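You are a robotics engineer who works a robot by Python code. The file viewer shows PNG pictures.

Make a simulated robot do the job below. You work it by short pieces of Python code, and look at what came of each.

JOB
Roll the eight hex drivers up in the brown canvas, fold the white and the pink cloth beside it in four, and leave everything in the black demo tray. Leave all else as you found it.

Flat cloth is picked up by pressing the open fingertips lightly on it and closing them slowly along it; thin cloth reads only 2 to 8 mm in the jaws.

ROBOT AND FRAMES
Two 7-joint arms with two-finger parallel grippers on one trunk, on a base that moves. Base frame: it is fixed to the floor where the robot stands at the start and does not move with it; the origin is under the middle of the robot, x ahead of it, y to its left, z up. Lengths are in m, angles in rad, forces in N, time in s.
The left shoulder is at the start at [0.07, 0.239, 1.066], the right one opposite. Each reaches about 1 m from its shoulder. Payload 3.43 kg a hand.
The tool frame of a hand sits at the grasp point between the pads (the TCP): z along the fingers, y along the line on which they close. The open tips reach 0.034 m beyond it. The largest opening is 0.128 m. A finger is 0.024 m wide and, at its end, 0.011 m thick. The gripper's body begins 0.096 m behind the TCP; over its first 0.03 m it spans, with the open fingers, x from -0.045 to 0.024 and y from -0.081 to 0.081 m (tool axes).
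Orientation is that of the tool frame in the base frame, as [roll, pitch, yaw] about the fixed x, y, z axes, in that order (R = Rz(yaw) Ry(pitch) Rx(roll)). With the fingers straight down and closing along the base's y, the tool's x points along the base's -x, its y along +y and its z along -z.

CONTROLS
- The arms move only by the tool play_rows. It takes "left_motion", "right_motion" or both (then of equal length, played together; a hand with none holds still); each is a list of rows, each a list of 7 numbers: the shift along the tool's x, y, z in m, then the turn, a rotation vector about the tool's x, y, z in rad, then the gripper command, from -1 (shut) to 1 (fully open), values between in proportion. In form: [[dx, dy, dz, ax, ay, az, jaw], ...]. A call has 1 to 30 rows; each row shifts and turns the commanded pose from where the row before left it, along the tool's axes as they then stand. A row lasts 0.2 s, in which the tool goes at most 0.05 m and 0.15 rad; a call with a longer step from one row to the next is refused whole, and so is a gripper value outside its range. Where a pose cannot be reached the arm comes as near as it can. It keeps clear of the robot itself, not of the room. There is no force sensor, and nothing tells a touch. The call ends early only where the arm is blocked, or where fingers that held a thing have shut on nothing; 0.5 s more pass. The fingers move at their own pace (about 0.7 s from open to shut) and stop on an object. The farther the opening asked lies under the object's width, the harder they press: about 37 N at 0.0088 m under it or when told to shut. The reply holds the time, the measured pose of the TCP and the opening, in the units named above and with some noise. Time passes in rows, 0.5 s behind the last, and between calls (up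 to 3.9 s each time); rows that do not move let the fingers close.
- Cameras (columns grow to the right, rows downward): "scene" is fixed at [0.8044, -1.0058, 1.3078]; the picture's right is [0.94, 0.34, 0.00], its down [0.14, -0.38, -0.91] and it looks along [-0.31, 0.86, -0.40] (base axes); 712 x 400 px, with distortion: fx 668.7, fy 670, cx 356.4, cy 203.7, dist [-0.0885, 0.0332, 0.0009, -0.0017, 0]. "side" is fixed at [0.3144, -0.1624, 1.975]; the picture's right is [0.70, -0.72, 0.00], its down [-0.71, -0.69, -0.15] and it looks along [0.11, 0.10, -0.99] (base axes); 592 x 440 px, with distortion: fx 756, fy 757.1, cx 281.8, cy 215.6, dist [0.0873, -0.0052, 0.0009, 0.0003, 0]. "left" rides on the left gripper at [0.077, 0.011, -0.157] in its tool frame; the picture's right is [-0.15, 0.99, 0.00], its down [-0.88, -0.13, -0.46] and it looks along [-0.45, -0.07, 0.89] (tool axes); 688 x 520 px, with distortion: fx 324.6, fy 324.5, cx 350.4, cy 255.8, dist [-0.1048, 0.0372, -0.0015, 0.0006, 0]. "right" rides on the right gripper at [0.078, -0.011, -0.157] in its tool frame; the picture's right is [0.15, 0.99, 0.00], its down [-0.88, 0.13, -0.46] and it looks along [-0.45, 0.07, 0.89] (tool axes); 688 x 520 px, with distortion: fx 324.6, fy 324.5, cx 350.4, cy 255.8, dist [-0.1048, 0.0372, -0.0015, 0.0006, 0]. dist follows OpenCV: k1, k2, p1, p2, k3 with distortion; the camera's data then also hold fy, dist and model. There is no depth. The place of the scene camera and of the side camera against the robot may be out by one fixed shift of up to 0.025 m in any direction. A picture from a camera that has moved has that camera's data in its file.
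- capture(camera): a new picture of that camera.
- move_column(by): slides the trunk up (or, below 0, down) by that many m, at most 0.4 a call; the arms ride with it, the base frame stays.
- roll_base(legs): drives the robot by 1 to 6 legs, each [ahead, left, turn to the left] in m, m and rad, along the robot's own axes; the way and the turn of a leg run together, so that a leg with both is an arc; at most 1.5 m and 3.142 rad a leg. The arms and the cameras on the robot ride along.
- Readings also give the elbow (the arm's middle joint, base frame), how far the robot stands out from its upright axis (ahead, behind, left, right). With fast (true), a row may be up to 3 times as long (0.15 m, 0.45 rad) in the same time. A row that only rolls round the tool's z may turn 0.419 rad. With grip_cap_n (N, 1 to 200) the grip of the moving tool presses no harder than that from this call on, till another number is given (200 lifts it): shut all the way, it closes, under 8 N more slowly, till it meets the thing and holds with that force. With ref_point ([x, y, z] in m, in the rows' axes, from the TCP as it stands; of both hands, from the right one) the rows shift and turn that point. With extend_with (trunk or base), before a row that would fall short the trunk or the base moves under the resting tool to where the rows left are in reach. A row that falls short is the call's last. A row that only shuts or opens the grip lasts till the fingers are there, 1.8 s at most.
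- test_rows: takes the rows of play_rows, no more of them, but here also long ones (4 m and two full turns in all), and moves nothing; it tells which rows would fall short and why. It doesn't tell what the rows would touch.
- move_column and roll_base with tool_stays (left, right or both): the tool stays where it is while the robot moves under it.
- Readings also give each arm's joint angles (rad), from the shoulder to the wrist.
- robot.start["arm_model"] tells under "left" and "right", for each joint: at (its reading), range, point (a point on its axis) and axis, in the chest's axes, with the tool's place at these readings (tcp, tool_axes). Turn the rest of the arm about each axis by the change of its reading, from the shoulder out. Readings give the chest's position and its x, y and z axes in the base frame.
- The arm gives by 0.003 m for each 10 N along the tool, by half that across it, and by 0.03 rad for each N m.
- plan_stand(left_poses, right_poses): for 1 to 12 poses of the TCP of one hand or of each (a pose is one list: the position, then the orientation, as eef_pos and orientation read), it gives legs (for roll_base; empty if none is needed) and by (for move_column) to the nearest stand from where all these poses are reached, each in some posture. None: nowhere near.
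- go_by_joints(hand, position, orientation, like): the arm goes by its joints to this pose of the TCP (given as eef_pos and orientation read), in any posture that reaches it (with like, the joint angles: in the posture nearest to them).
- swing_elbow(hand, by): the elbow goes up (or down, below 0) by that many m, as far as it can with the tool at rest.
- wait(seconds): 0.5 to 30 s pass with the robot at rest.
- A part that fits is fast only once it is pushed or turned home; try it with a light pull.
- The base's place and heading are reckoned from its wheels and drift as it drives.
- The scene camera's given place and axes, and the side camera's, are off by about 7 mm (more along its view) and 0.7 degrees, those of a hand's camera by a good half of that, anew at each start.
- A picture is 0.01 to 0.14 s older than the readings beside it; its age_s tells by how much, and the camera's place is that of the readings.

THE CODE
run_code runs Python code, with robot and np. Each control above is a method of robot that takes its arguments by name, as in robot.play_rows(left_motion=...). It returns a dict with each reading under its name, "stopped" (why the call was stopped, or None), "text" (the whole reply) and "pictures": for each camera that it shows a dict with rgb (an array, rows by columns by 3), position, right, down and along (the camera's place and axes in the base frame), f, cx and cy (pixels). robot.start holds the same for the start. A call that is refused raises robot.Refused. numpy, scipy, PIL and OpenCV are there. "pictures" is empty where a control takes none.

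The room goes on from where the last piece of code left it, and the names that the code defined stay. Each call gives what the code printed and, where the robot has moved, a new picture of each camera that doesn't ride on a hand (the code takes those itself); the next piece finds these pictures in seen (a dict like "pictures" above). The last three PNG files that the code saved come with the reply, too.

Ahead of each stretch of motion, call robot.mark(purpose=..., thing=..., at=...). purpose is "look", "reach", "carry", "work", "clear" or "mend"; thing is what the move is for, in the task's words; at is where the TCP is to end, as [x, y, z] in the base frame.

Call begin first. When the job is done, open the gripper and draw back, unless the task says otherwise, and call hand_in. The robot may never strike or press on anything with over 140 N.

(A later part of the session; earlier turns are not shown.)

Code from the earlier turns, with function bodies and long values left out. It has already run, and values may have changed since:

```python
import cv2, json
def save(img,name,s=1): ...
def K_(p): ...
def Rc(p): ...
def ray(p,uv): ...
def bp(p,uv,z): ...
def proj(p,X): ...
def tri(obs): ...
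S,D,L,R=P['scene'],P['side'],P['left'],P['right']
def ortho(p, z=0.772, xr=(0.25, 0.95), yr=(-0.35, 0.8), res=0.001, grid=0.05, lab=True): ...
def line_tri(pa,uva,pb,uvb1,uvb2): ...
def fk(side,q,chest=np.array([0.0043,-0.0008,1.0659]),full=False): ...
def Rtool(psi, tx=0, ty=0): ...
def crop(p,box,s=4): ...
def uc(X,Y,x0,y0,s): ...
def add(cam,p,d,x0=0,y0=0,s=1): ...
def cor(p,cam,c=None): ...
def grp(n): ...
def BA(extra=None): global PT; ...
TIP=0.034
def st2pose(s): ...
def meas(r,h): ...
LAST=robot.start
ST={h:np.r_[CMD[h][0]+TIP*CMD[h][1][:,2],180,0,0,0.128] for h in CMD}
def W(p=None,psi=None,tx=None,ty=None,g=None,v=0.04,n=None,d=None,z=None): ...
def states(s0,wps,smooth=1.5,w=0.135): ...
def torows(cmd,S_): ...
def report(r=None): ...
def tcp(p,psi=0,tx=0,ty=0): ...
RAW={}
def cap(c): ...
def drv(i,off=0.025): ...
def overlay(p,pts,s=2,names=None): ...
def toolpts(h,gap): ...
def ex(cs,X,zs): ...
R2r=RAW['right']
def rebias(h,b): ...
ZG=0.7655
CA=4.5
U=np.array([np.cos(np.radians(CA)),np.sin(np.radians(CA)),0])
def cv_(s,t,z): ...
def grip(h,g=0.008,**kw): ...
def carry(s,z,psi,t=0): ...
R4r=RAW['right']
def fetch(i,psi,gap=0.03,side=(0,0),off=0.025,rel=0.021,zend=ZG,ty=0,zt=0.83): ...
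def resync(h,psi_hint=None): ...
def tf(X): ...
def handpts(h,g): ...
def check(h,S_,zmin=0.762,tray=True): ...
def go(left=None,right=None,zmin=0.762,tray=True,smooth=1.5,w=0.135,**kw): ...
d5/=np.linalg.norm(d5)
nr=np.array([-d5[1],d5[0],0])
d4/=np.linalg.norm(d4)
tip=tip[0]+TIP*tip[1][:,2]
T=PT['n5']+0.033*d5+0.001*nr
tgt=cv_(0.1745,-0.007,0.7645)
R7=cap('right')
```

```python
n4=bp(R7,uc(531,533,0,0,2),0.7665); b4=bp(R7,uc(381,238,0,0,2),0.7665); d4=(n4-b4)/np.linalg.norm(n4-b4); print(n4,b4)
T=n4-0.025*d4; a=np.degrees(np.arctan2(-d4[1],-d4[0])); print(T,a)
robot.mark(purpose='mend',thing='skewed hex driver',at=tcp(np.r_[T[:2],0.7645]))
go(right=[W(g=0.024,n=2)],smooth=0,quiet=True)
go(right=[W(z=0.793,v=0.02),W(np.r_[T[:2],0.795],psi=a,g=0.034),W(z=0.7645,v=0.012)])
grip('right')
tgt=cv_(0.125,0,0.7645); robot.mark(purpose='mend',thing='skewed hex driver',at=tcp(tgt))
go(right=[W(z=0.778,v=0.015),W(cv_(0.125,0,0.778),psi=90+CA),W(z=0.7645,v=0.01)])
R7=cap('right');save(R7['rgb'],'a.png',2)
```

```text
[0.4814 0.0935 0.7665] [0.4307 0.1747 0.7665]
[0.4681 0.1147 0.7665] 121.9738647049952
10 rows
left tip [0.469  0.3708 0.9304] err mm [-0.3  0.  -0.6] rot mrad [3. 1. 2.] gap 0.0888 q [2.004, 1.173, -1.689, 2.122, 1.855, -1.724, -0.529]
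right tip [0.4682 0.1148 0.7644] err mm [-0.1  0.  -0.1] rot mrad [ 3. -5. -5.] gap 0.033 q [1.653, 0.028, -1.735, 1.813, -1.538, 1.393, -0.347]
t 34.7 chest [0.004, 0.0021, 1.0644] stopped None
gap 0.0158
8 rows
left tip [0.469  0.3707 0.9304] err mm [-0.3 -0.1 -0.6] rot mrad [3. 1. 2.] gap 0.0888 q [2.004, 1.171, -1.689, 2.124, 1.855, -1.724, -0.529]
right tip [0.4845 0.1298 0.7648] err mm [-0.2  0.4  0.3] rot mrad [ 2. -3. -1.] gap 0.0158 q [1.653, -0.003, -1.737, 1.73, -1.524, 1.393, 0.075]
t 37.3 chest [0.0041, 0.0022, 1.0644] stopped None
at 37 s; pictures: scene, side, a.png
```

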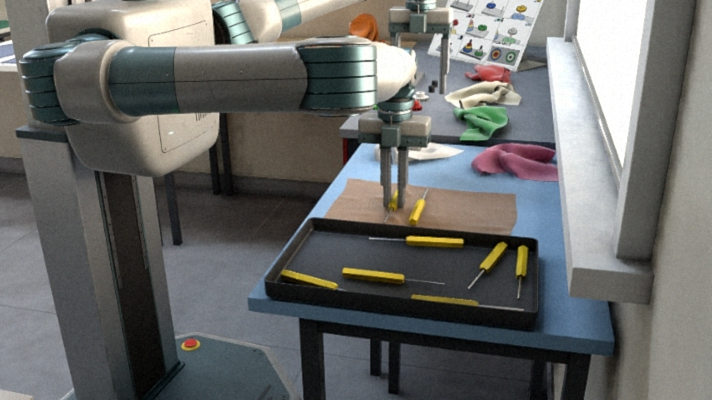

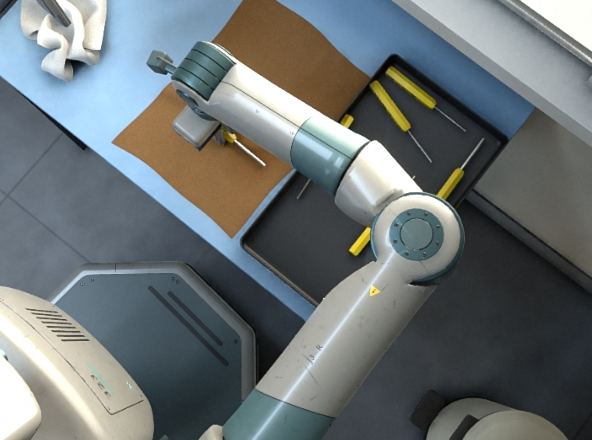

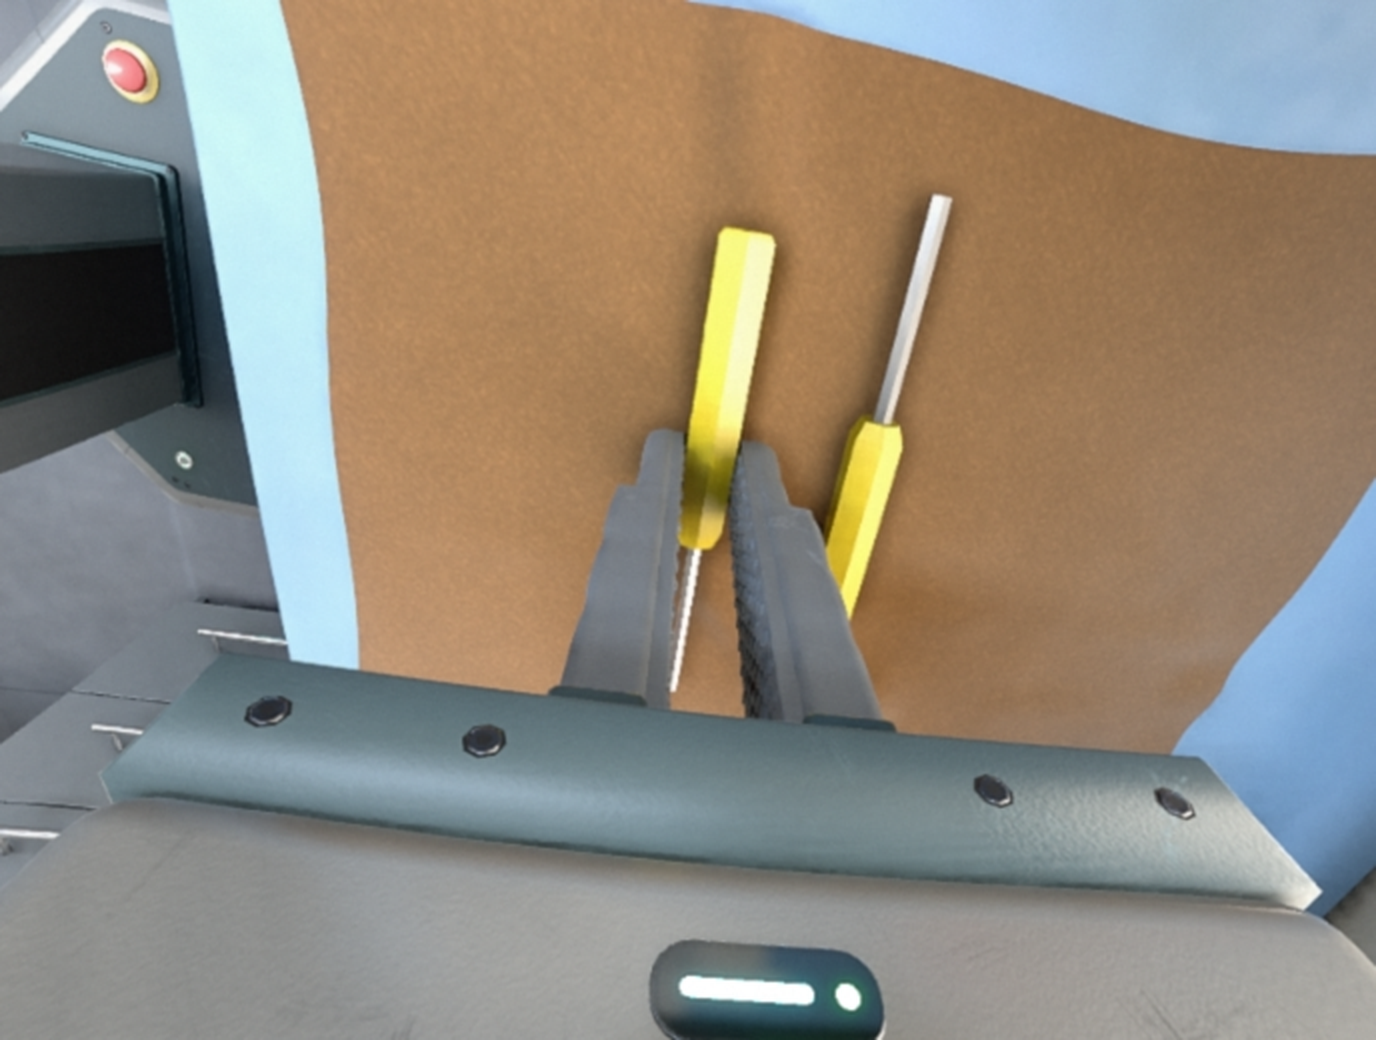

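```python
def fetch(i,psi,gap=0.03,side=(0,0),off=0.025,rel=0.022,zend=ZG,ty=0,zt=0.83):
    g,a=drv(i,off); g=g+np.array(side)
    up=-Rtool(psi,0,ty)[:,2]; up=up/up[2]; T=np.r_[g,ZG]
    wp=[W(z=zt-0.005,v=0.035),W(T+up*(zt-ZG),psi=psi,ty=ty,g=gap),W(T+up*max(0.02,zend-ZG),v=0.02)]
    if zend<ZG+0.015: wp.append(W(T+up*(zend-ZG),v=0.01))
    robot.mark(purpose='clear',thing='hex driver on the canvas',at=tcp(np.r_[ST['right'][:2],zt]))
    go(right=[W(g=rel,n=2)],smooth=0,quiet=True)
    robot.mark(purpose='reach',thing='next hex driver',at=tcp(T,psi,0,ty))
    go(right=wp)
g,a=drv(3,-0.0135);print(g,a)
fetch(3,a+360,gap=0.018,side=(0.001,-0.005),off=-0.0135,zend=0.792)
R6=cap('right');save(overlay(R6,PT),'a.png')
```

```text
[ 0.5376 -0.0228] -167.51472750524312
18 rows
left tip [0.4691 0.3714 0.9303] err mm [-0.2  0.6 -0.7] rot mrad [3. 1. 2.] gap 0.0888 q [2.002, 1.175, -1.689, 2.122, 1.855, -1.724, -0.532]
right tip [ 0.5382 -0.0281  0.7924] err mm [-0.7 -0.2  0.4] rot mrad [-2. -8. -3.] gap 0.0195 q [1.637, 0.367, -1.656, 1.885, -1.541, 1.494, -1.84]
t 42.1 chest [0.0041, 0.0015, 1.0644] stopped None
at 42 s; pictures: scene, side, a.png
```

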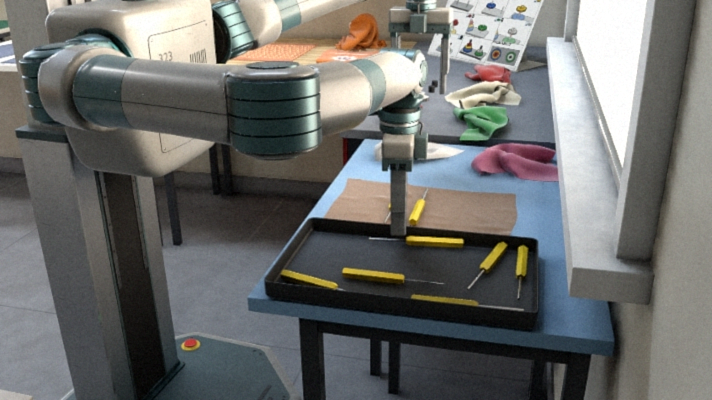

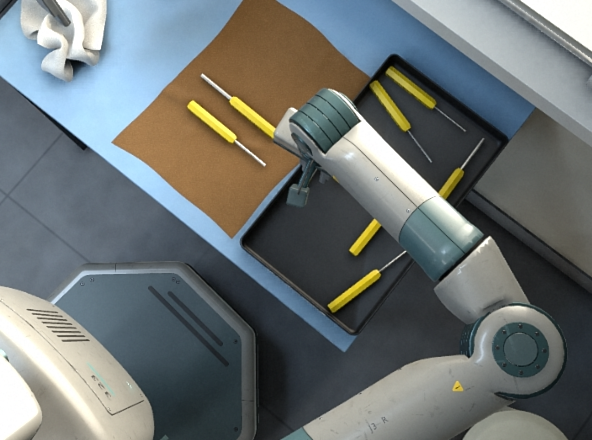

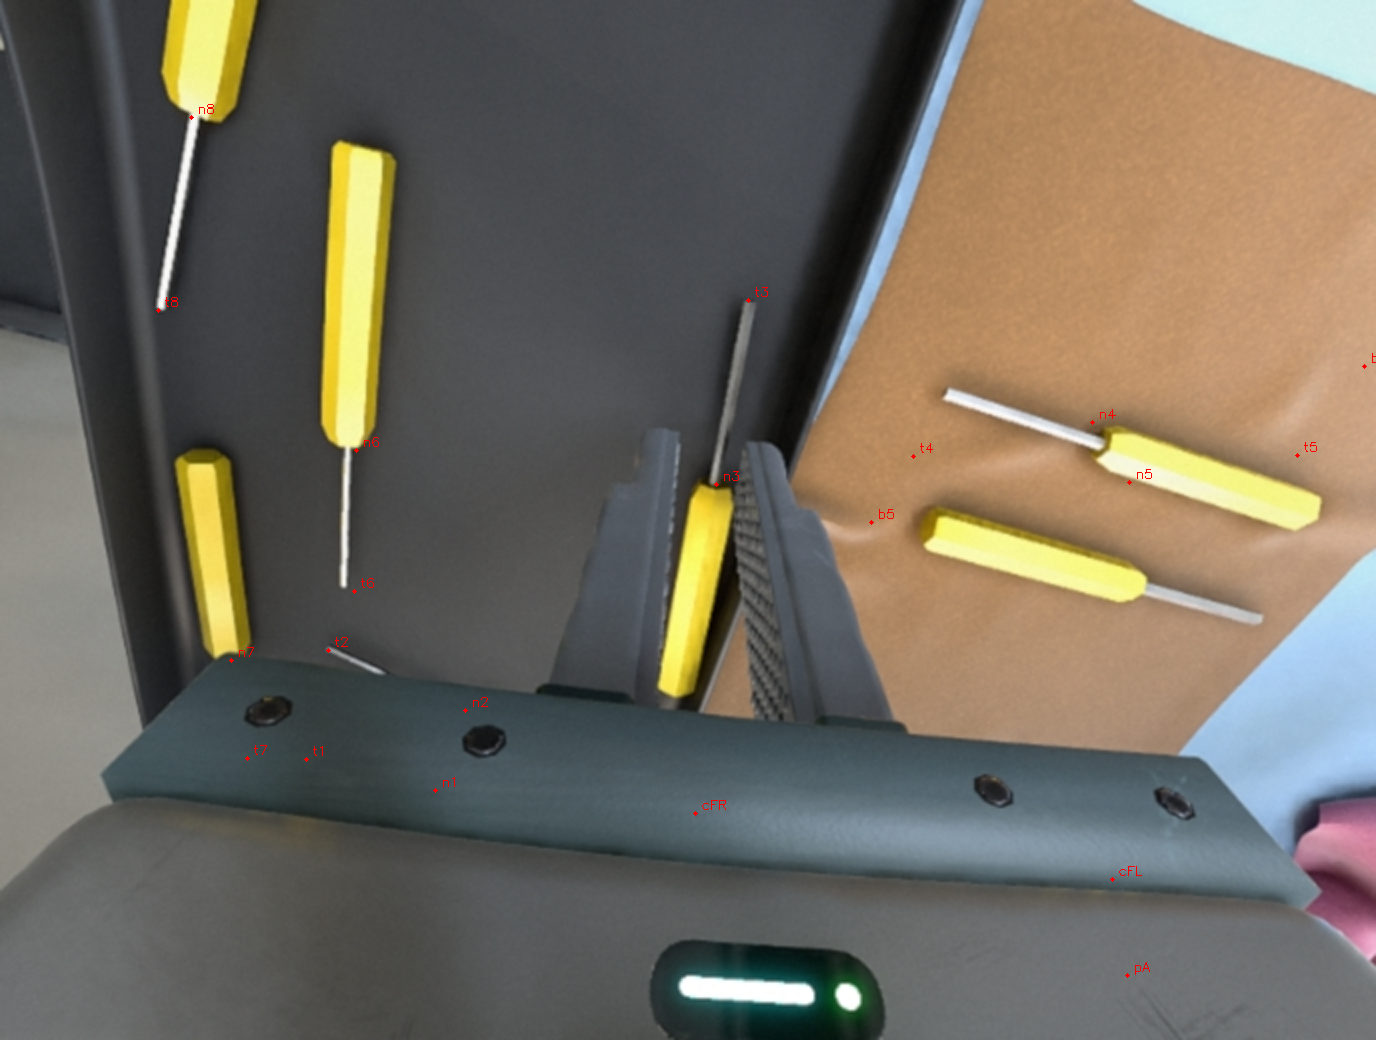

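```python
PT['n6']=bp(R6,uc(347,447,0,0,2),0.7678);PT['t6']=bp(R6,uc(343,587,0,0,2),0.7678);print(drv(6))
g,a=drv(3,-0.016); nr=np.array([-np.sin(np.radians(a)),np.cos(np.radians(a))]); print(nr)
T=np.r_[g+0.0045*nr,ZG]
go(right=[W(T+[0,0,0.018],v=0.01),W(T,v=0.01)])
grip('right',0.0)
carry(0.158,0.7645,90+CA,t=0.041)
R7=cap('right');save(R7['rgb'],'a.png',2)
```

```text
(array([ 0.5592, -0.1501]), np.float64(4.682765837769977))
[ 0.2162 -0.9764]
5 rows
left tip [0.4691 0.3712 0.9303] err mm [-0.2  0.4 -0.7] rot mrad [3. 1. 2.] gap 0.0888 q [2.002, 1.175, -1.689, 2.122, 1.855, -1.724, -0.532]
right tip [ 0.5354 -0.028   0.7662] err mm [-0.9 -0.2  0.7] rot mrad [-2. -6. -3.] gap 0.0195 q [1.599, 0.365, -1.679, 1.89, -1.587, 1.47, -1.829]
t 43.5 chest [0.0041, 0.0014, 1.0644] stopped None
gap 0.003
19 rows
left tip [0.469  0.3712 0.9303] err mm [-0.3  0.4 -0.7] rot mrad [3. 1. 2.] gap 0.0888 q [2.004, 1.173, -1.688, 2.122, 1.857, -1.726, -0.529]
right tip [0.5148 0.1726 0.7654] err mm [ 0.4 -0.4  0.9] rot mrad [ 7. -3. -5.] gap 0.003 q [1.644, -0.098, -1.73, 1.531, -1.497, 1.398, -0.028]
t 48.5 chest [0.0041, 0.0024, 1.0639] stopped None
at 48 s; pictures: scene, side, a.png
```

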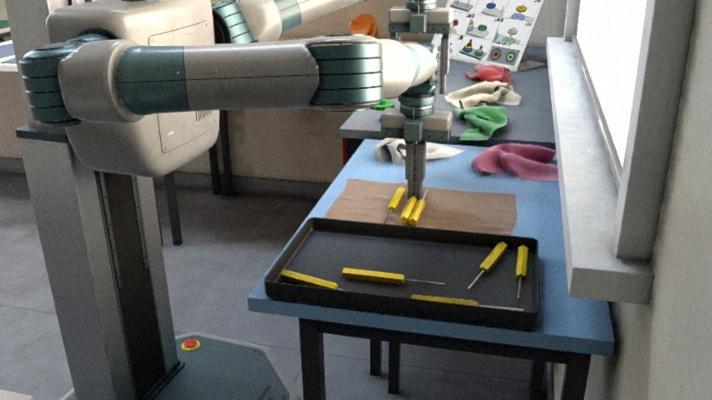

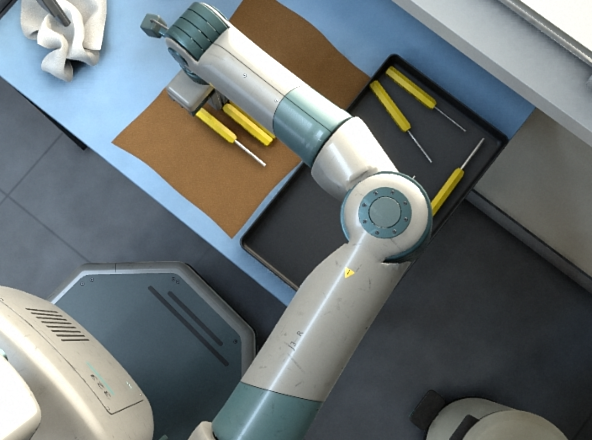

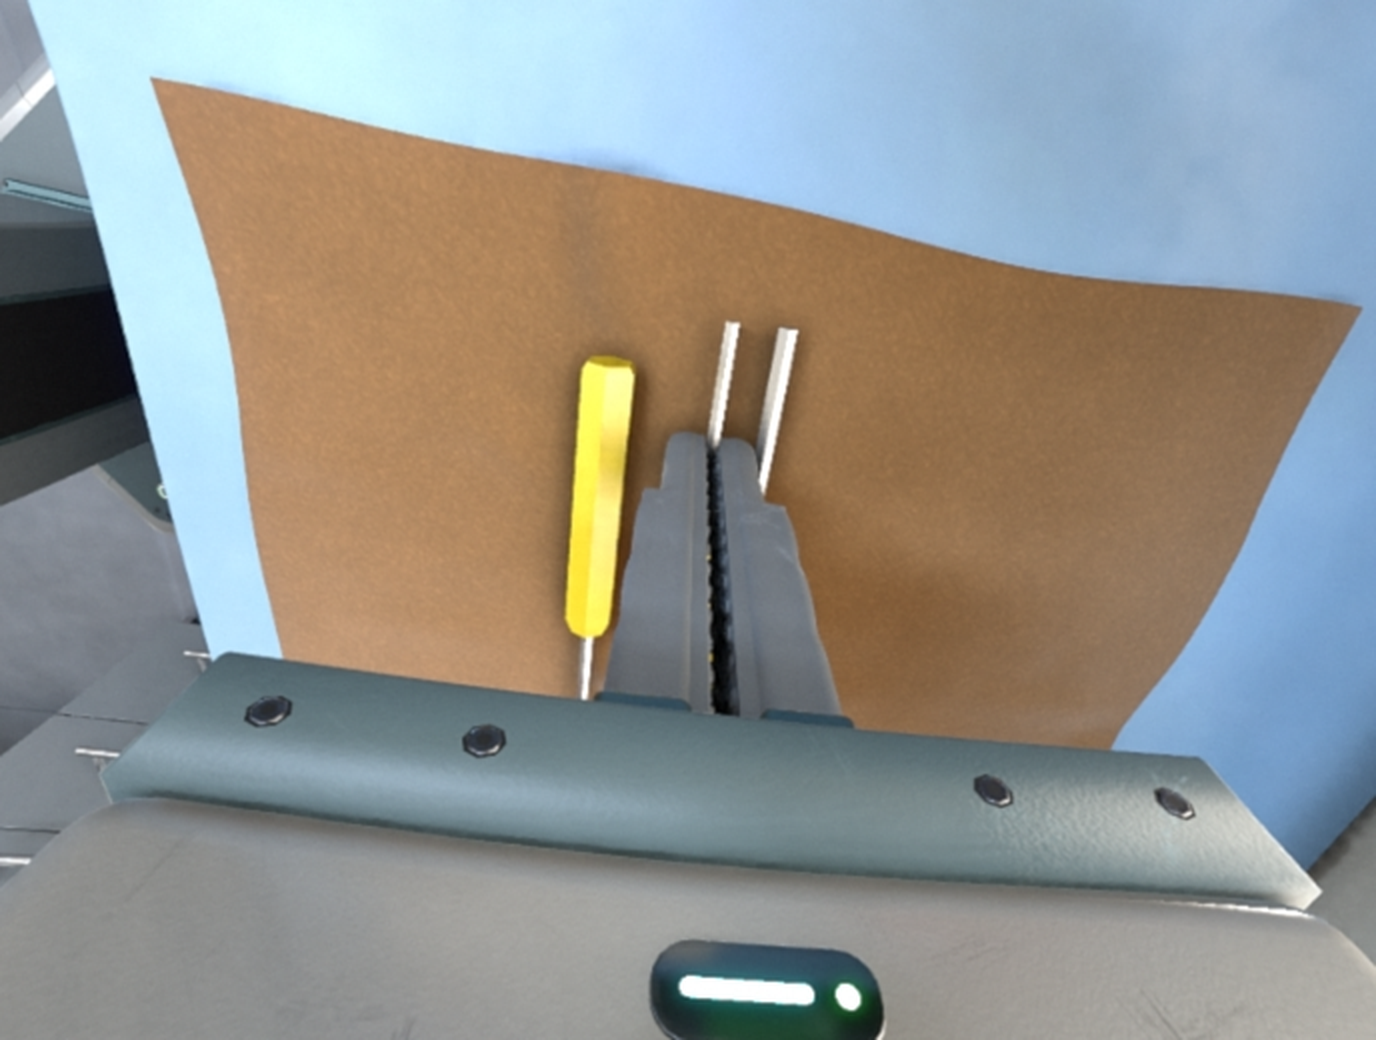

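```python
robot.mark(purpose='clear',thing='hex driver on the canvas',at=tcp(np.r_[ST['right'][:2],0.83]))
go(right=[W(g=0.0125,n=1),W(d=-0.003*U,n=1)],smooth=0,quiet=True)
def fetch(i,psi,gap=0.03,side=(0,0),off=0.025,rel=0.022,zend=ZG,ty=0,zt=0.83):
    g,a=drv(i,off); g=g+np.array(side)
    up=-Rtool(psi,0,ty)[:,2]; up=up/up[2]; T=np.r_[g,ZG]
    wp=[W(z=zt-0.005,v=0.035),W(T+up*(zt-ZG),psi=psi,ty=ty,g=gap),W(T+up*max(0.02,zend-ZG),v=0.02)]
    if zend<ZG+0.015: wp.append(W(T+up*(zend-ZG),v=0.01))
    if rel:
        robot.mark(purpose='clear',thing='hex driver on the canvas',at=tcp(np.r_[ST['right'][:2],zt]))
        go(right=[W(g=rel,n=2)],smooth=0,quiet=True)
    robot.mark(purpose='reach',thing='next hex driver',at=tcp(T,psi,0,ty))
    go(right=wp)
g,a=drv(2);print(g,a)
fetch(2,a+180,gap=0.032,rel=None)
R8=cap('right');R8r=RAW['right'];save(overlay(R8,PT),'a.png')
D8=cap('side');save(ortho(D8,z=0.767,xr=(0.33,0.65),yr=(-0.03,0.29),res=0.0004,grid=0.02),'b.png')
```

```text
[ 0.6977 -0.059 ] -99.90524407978896
15 rows
left tip [0.4691 0.3712 0.9303] err mm [-0.2  0.4 -0.7] rot mrad [3. 1. 2.] gap 0.0888 q [2.002, 1.176, -1.689, 2.124, 1.854, -1.723, -0.531]
right tip [ 0.6971 -0.0604  0.7668] err mm [-0.6 -1.5  1.3] rot mrad [ 3. -0.  0.] gap 0.032 q [1.621, 0.288, -1.735, 1.316, -1.487, 1.431, -0.379]
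t 52.9 chest [0.0045, 0.0014, 1.0654] stopped None
at 53 s; pictures: scene, side, a.png, b.png
```

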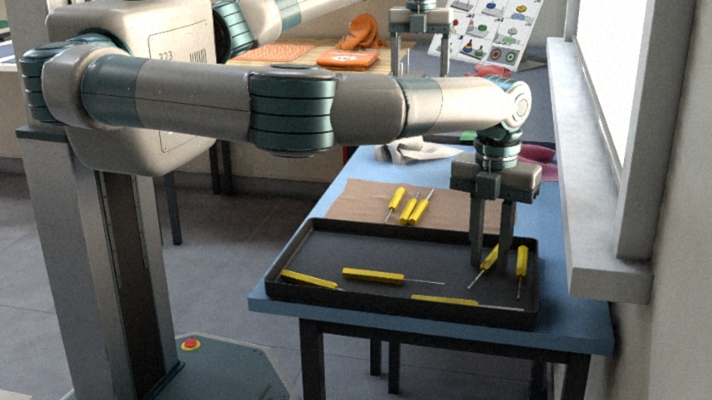

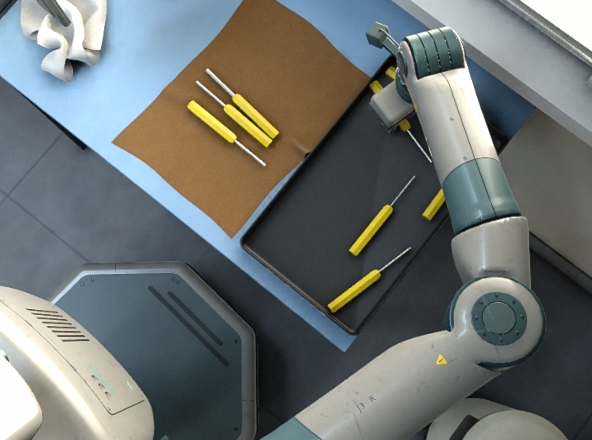

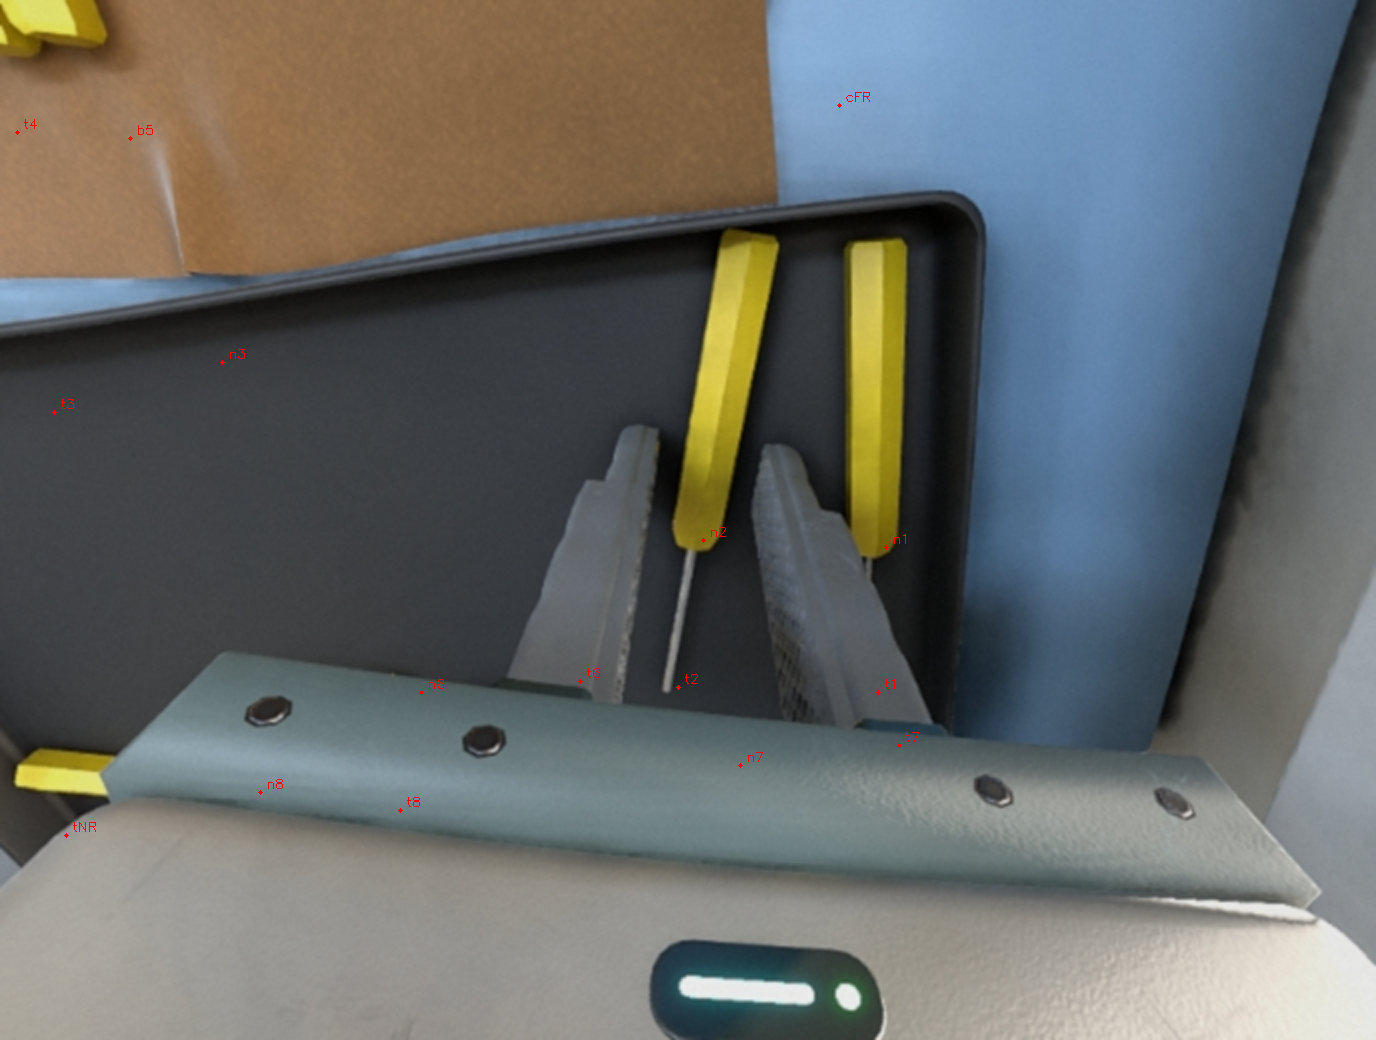

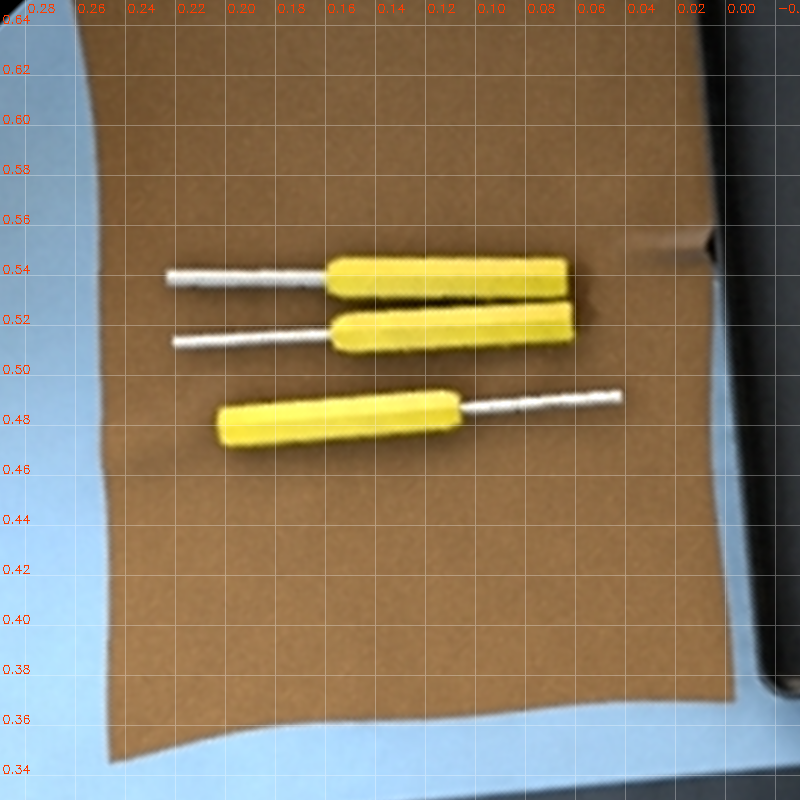

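```python
keep={k:PT[k].copy() for k in('n6','t6')}
add('right',R8r,dict(n2=(693,549),t2=(667,691),n1=(870,557)),0,0,2)
BA(ex);PT.update(keep);print(drv(1),drv(7),drv(8))
grip('right')
carry(0.1418,0.7775,90+CA,t=0.0)
R7=cap('right');save(R7['rgb'],'a.png',2)
```

```text
cost 53.42358810709459 z [0.7709 0.7603] sd [0.0013 0.0015] shift [ 0.0046 -0.005  -0.0154]
{'scene': array([ 0.0019,  0.0192, -0.004 , -0.0012, -0.0035, -0.0141]), 'side': array([ 0.0062,  0.0008,  0.0139, -0.0036,  0.0025, -0.0018]), 'left': array([ 0.0026, -0.0033,  0.0021, -0.0027,  0.0031,  0.0049]), 'right': array([-0.0017, -0.0042,  0.0012, -0.0051,  0.001 , -0.0001])}
res right n2 [-1.2013 -0.0801]
res right cFL [-2.1703  0.9591]
res scene cFL [-1.4294 -0.1327]
(array([ 0.7476, -0.0646]), np.float64(-85.37930021515552)) (array([ 0.6778, -0.1909]), np.float64(6.917512630808796)) (array([ 0.4681, -0.2025]), np.float64(-8.880882720872304))
gap 0.0158
13 rows
left tip [0.4691 0.3712 0.9303] err mm [-0.2  0.4 -0.7] rot mrad [3. 1. 2.] gap 0.0888 q [2.004, 1.173, -1.688, 2.122, 1.857, -1.726, -0.531]
right tip [0.5012 0.1307 0.7787] err mm [-0.3  0.2  1.2] rot mrad [-4. -4. -8.] gap 0.0158 q [1.67, -0.005, -1.721, 1.679, -1.494, 1.414, 0.03]
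t 56.5 chest [0.0041, 0.0022, 1.0638] stopped None
at 56 s; pictures: scene, side, a.png
```

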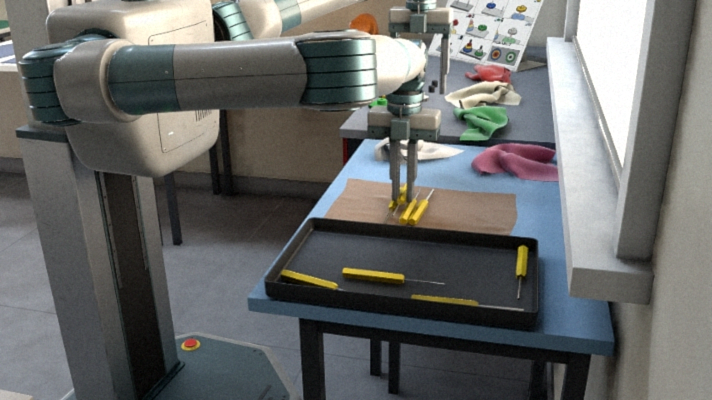

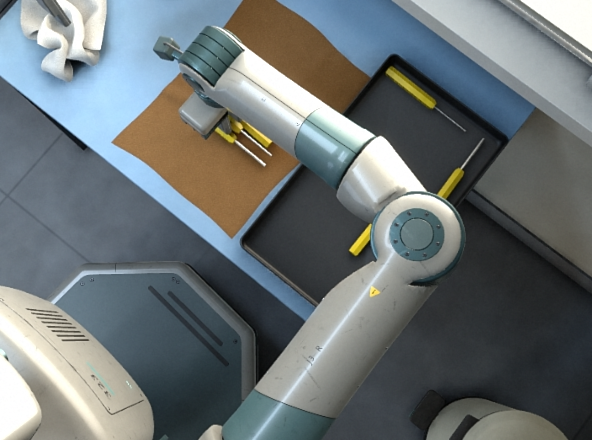

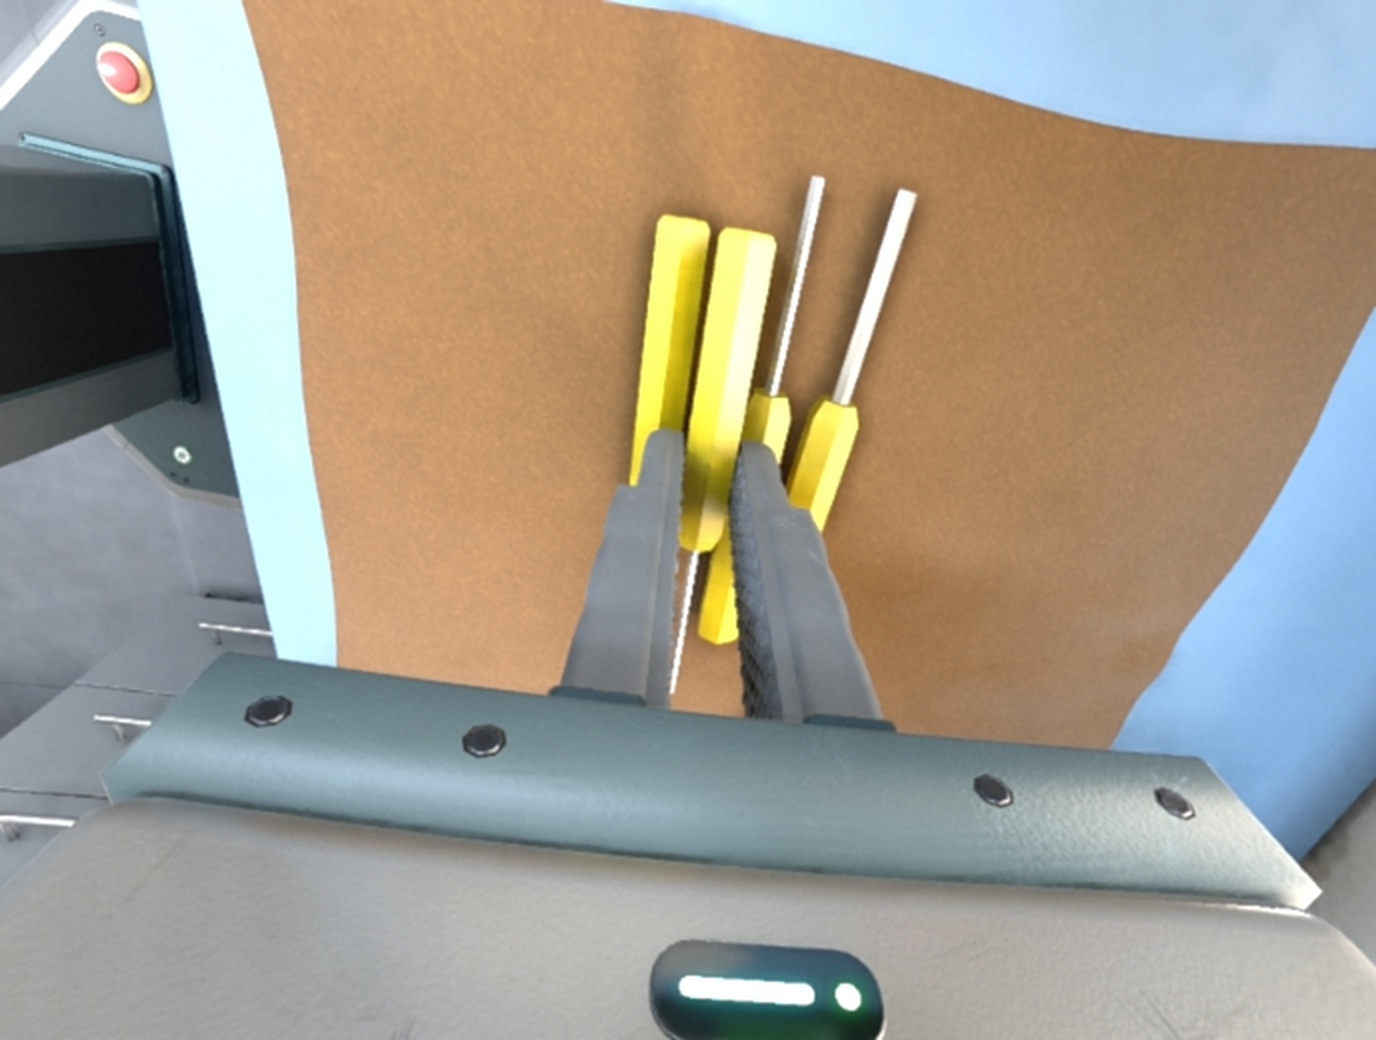

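```python
def boxdraw(p,h,s=4,hw=0.062):
    pos,Rm=meas(LAST,h); im=cv2.resize(p['rgb'],None,fx=s,fy=s,interpolation=cv2.INTER_CUBIC)
    C=np.array([[x,y,z] for x in(-0.045,0.024) for y in(-hw,hw) for z in(-0.096,-0.15)])
    uv=(proj(p,pos+C@Rm.T)+.5)*s
    for i in range(8):
        for j in range(i):
            if bin(i^j).count('1')==1: cv2.line(im,tuple(int(v) for v in uv[i]),tuple(int(v) for v in uv[j]),(255,0,0),1)
    c=uv.mean(0).astype(int); return im[max(0,c[1]-300):c[1]+300,max(0,c[0]-300):c[0]+300]
save(np.hstack([boxdraw(cap('scene'),'right'),boxdraw(cap('side'),'right')]),'a.png')
```

```text
at 56 s; pictures: a.png
```

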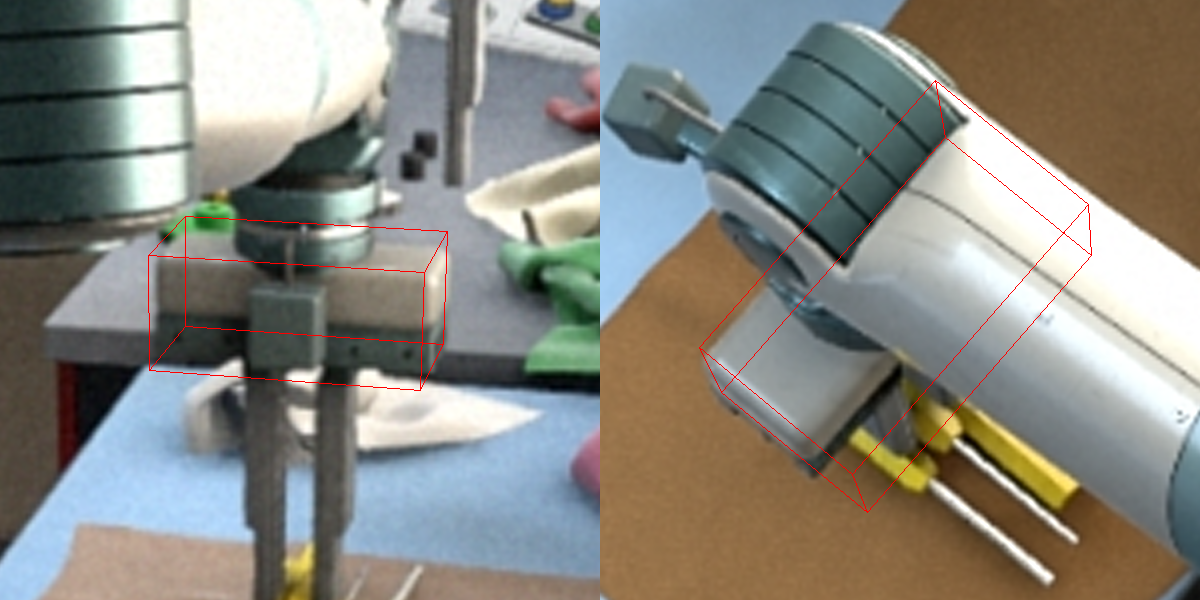

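```python
_hp=handpts
def handpts(h,g):
    P_=_hp(h,g); ex_=[(x,sy*0.064,z) for x in(-0.024,0.024) for sy in(-1,1) for z in(-0.096,-0.11,-0.126,-0.15)]
    return np.vstack([P_,ex_])
rebias('right',np.array([-0.3,0,0.8])*1e-3)
g,a=drv(1);print(g,a)
robot.mark(purpose='clear',thing='hex driver on the canvas',at=tcp(np.r_[ST['right'][:2],0.83]))
go(right=[W(g=0.022,n=2)],smooth=0,quiet=True)
ty=-11; up=-Rtool(0,0,ty)[:,2]; up/=up[2]; T=np.r_[g+[0.0005,0],0.7675]
robot.mark(purpose='reach',thing='next hex driver',at=tcp(T,a+180,0,ty))
go(right=[W(z=0.82,v=0.035),W(T+up*0.06,psi=a+180,ty=ty,g=0.025),W(T+up*0.02,v=0.02)])
R8=cap('right');save(overlay(R8,{k:PT[k] for k in('n1','t1')}),'a.png')
D8=cap('side');save(ortho(D8,z=0.769,xr=(0.33,0.65),yr=(-0.03,0.29),res=0.0004,grid=0.02),'b.png')
```

```text
[ 0.7476 -0.0646] -85.37930021515552
13 rows
left tip [0.4691 0.3712 0.9303] err mm [-0.2  0.4 -0.7] rot mrad [3. 1. 2.] gap 0.0888 q [2.004, 1.175, -1.688, 2.122, 1.857, -1.726, -0.532]
right tip [ 0.7436 -0.0661  0.7875] err mm [-0.6 -1.5  0. ] rot mrad [ 1. -0. -6.] gap 0.0244 q [1.66, 0.304, -1.749, 1.347, -1.627, 1.34, -0.586]
t 60.3 chest [0.0043, 0.0014, 1.0636] stopped None
at 60 s; pictures: scene, side, a.png, b.png
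```

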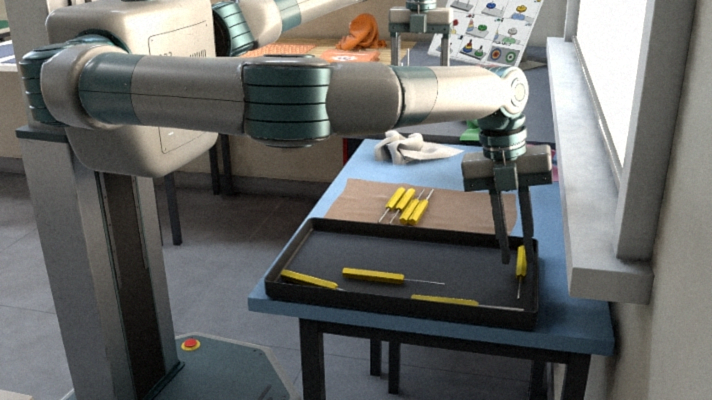

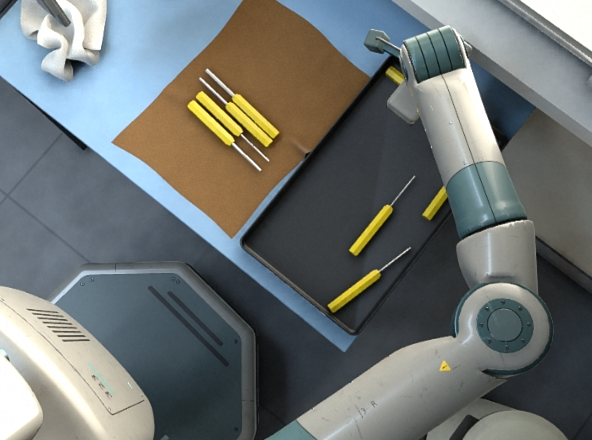

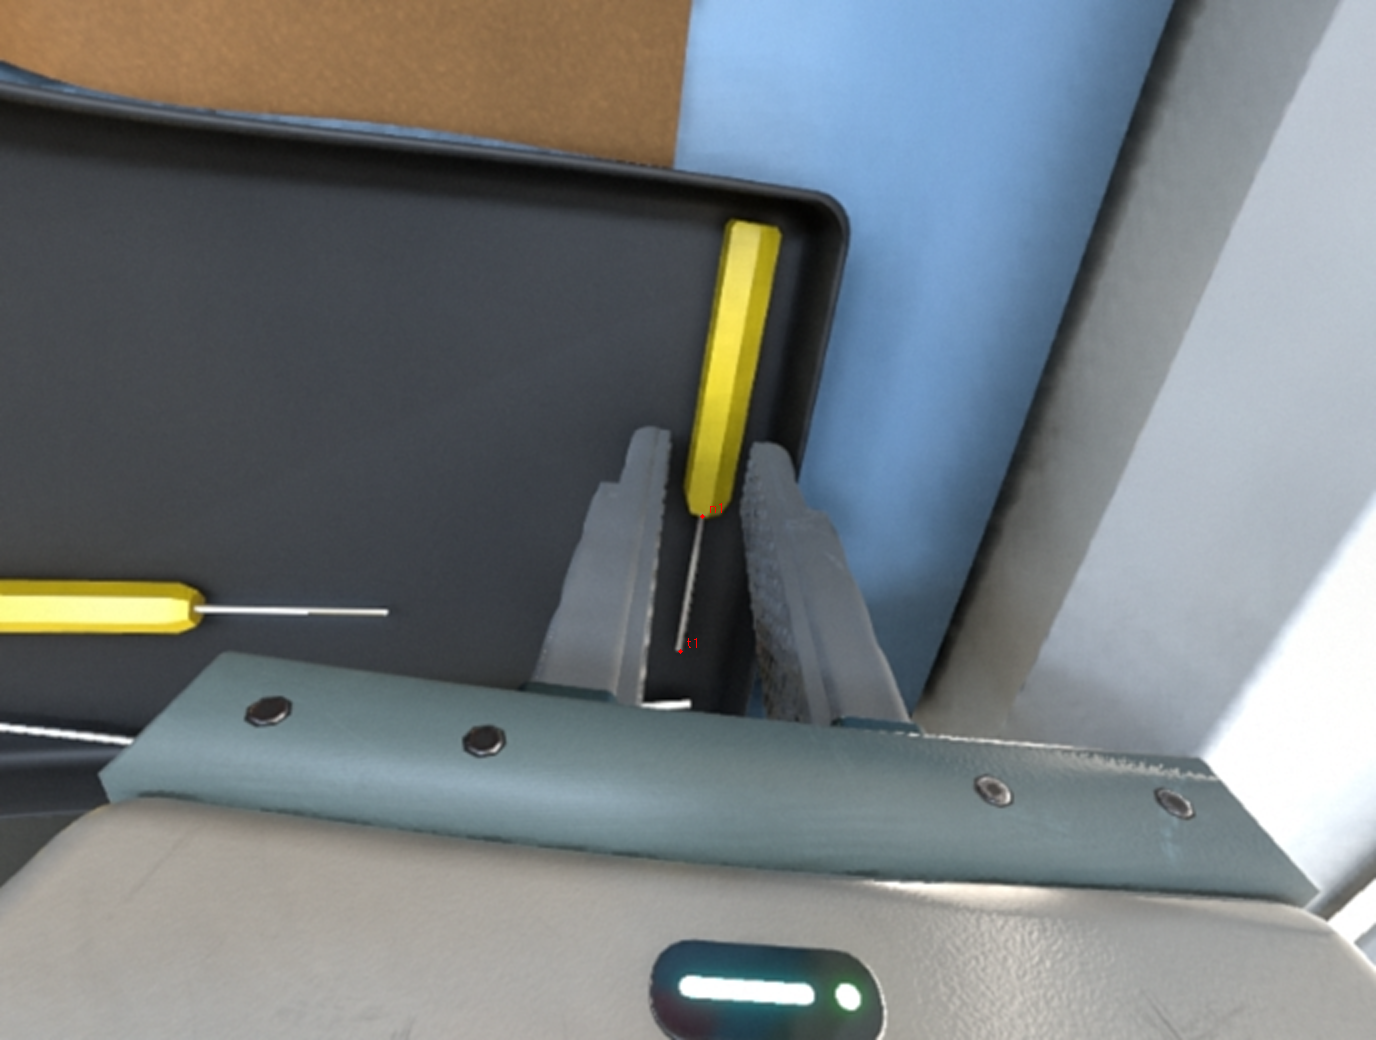

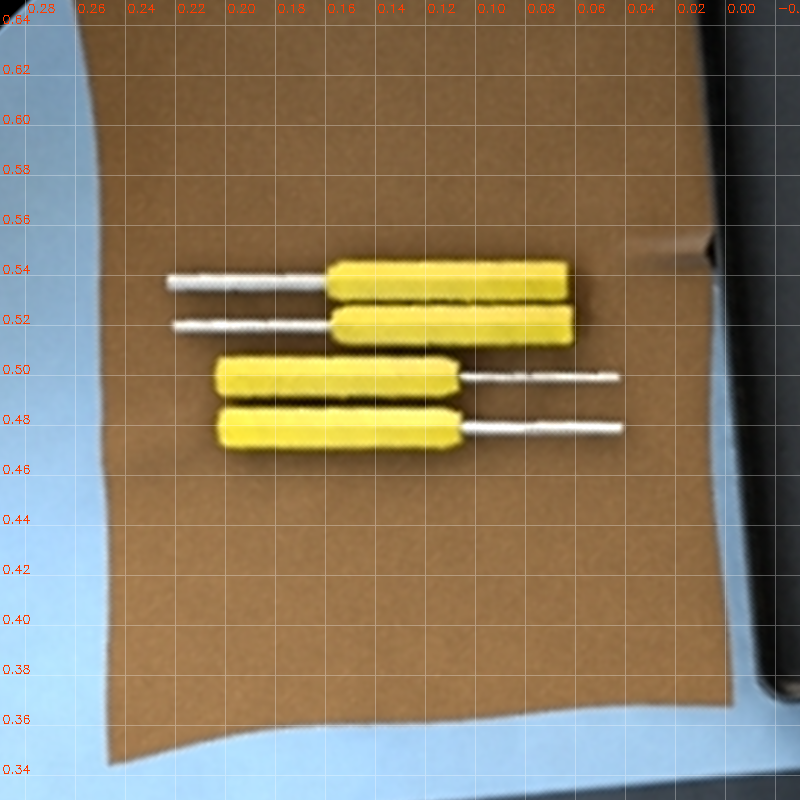

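```python
go(right=[W(T+[0.0005,0,0],v=0.008)],zmin=0.762)
grip('right')
def carry2(p,psi,up=None):
    tgt=np.array(p); robot.mark(purpose='carry',thing='hex driver onto the canvas',at=tcp(tgt))
    first=W(z=0.825,v=0.03) if up is None else W(d=up*0.055,v=0.03)
    go(right=[first,W(np.r_[tgt[:2],0.828],psi=psi,tx=0,ty=0),W(z=tgt[2]+0.014,v=0.02),W(z=tgt[2],v=0.01)])
carry2([0.4893,0.131,0.7785],90.5,up)
R7=cap('right');save(R7['rgb'],'a.png',2)
```

```text
right [('tray', array([  0.748,  -0.065,   0.769,  94.621,   0.   , -11.   ,   0.025])), ('tray', array([  0.748,  -0.065,   0.768,  94.621,   0.   , -11.   ,   0.025])), ('tray', array([  0.748,  -0.065,   0.768,  94.621,   0.   , -11.   ,   0.025])), ('tray', array([  0.748,  -0.065,   0.769,  94.621,   0.   , -11.   ,   0.025]))]
Traceback (most recent call last):
  File "code28", line 2, in <module>
    go(right=[W(T+[0.0005,0,0],v=0.008)],zmin=0.762)
    ~~^^^^^^^^^^^^^^^^^^^^^^^^^^^^^^^^^^^^^^^^^^^^^^
  File "code16", line 41, in go
    if b: print(h,b[:4]); raise RuntimeError('path check failed, nothing moved')
                          ^^^^^^^^^^^^^^^^^^^^^^^^^^^^^^^^^^^^^^^^^^^^^^^^^^^^^^
RuntimeError: path check failed, nothing moved
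at 60 s; pictures: none, as the robot has not moved
```

```python
R8b=cor(R8r,'right');Dc=cor(D,'side');R2=cor(R2r,'right');R4=cor(R4r,'right')
for z in(0.782,0.786,0.79):
    print(z,'far outer',[tf(bp(R8,uc(*uv,0,0,2),z))[0].round(4) for uv in[(846,260),(806,450)]],[tf(bp(R8b,uc(*uv,0,0,2),z))[0].round(4) for uv in[(985,260),(962,640)]],
     'left outer',[tf(bp(R8,uc(*uv,0,0,2),z))[1].round(4) for uv in[(300,121),(740,179)]],[tf(bp(R8b,uc(*uv,0,0,2),z))[1].round(4) for uv in[(60,315),(860,196)]],[tf(bp(R2,uc(*uv,0,0,2),z))[1].round(4) for uv in[(1080,60),(896,600)]],
     'right outer',[tf(bp(R2,uc(*uv,0,0,2),z))[1].round(4) for uv in[(60,190),(185,660)]],[tf(bp(R4,uc(*uv,0,0,2),z))[1].round(4) for uv in[(270,200),(337,650)]])
save(ortho(R8,z=0.785,xr=(0.70,0.82),yr=(-0.12,0.05),res=0.0002,grid=0.01),'a.png')
```

```text
0.782 far outer [np.float64(0.426), np.float64(0.4259)] [np.float64(0.4252), np.float64(0.4256)] left outer [np.float64(0.238), np.float64(0.2367)] [np.float64(0.2384), np.float64(0.2373)] [np.float64(0.2405), np.float64(0.2392)] right outer [np.float64(-0.0022), np.float64(-0.0028)] [np.float64(0.0001), np.float64(-0.0006)]
0.786 far outer [np.float64(0.4242), np.float64(0.4242)] [np.float64(0.4236), np.float64(0.424)] left outer [np.float64(0.238), np.float64(0.2367)] [np.float64(0.2384), np.float64(0.2374)] [np.float64(0.2386), np.float64(0.2374)] right outer [np.float64(0.0016), np.float64(0.001)] [np.float64(0.0026), np.float64(0.002)]
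0.79 far outer [np.float64(0.4225), np.float64(0.4225)] [np.float64(0.422), np.float64(0.4223)] left outer [np.float64(0.2379), np.float64(0.2367)] [np.float64(0.2385), np.float64(0.2375)] [np.float64(0.2367), np.float64(0.2355)] right outer [np.float64(0.0053), np.float64(0.0048)] [np.float64(0.0051), np.float64(0.0045)]
at 60 s; pictures: a.png
```

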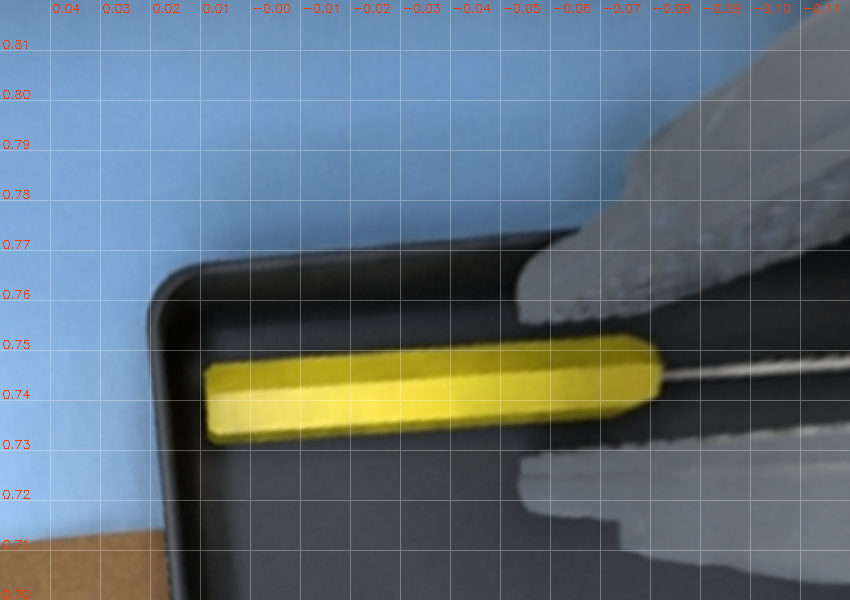

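```python
T=np.r_[g+[-0.0012,0],0.768]
go(right=[W(T+up*0.014,n=1),W(T,v=0.008)],zmin=0.762)
grip('right')
def carry2(p,psi,up=None):
    tgt=np.array(p); robot.mark(purpose='carry',thing='hex driver onto the canvas',at=tcp(tgt))
    first=W(z=0.825,v=0.03) if up is None else W(d=up*0.055,v=0.03)
    go(right=[first,W(np.r_[tgt[:2],0.828],psi=psi,tx=0,ty=0),W(z=tgt[2]+0.014,v=0.02),W(z=tgt[2],v=0.01)])
carry2([0.4893,0.131,0.7785],90.5,up)
R7=cap('right');save(R7['rgb'],'a.png',2)
```

```text
5 rows
left tip [0.4691 0.3712 0.9303] err mm [-0.2  0.4 -0.7] rot mrad [3. 1. 2.] gap 0.0888 q [2.004, 1.175, -1.688, 2.122, 1.857, -1.726, -0.532]
right tip [ 0.7461 -0.0653  0.7689] err mm [-0.3 -0.8  0.9] rot mrad [ 3.  0. -6.] gap 0.0248 q [1.634, 0.298, -1.758, 1.333, -1.644, 1.318, -0.588]
t 61.8 chest [0.0043, 0.0014, 1.0636] stopped None
gap 0.0155
15 rows
left tip [0.4689 0.3711 0.9305] err mm [-0.4  0.3 -0.5] rot mrad [3. 1. 2.] gap 0.0888 q [2.004, 1.173, -1.689, 2.122, 1.855, -1.724, -0.531]
right tip [0.4898 0.1306 0.7793] err mm [ 0.3 -0.4  0.8] rot mrad [ 0. -6. -9.] gap 0.0155 q [1.667, -0.003, -1.714, 1.714, -1.503, 1.414, 0.134]
t 65.7 chest [0.0039, 0.0021, 1.0642] stopped None
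at 66 s; pictures: scene, side, a.png
```

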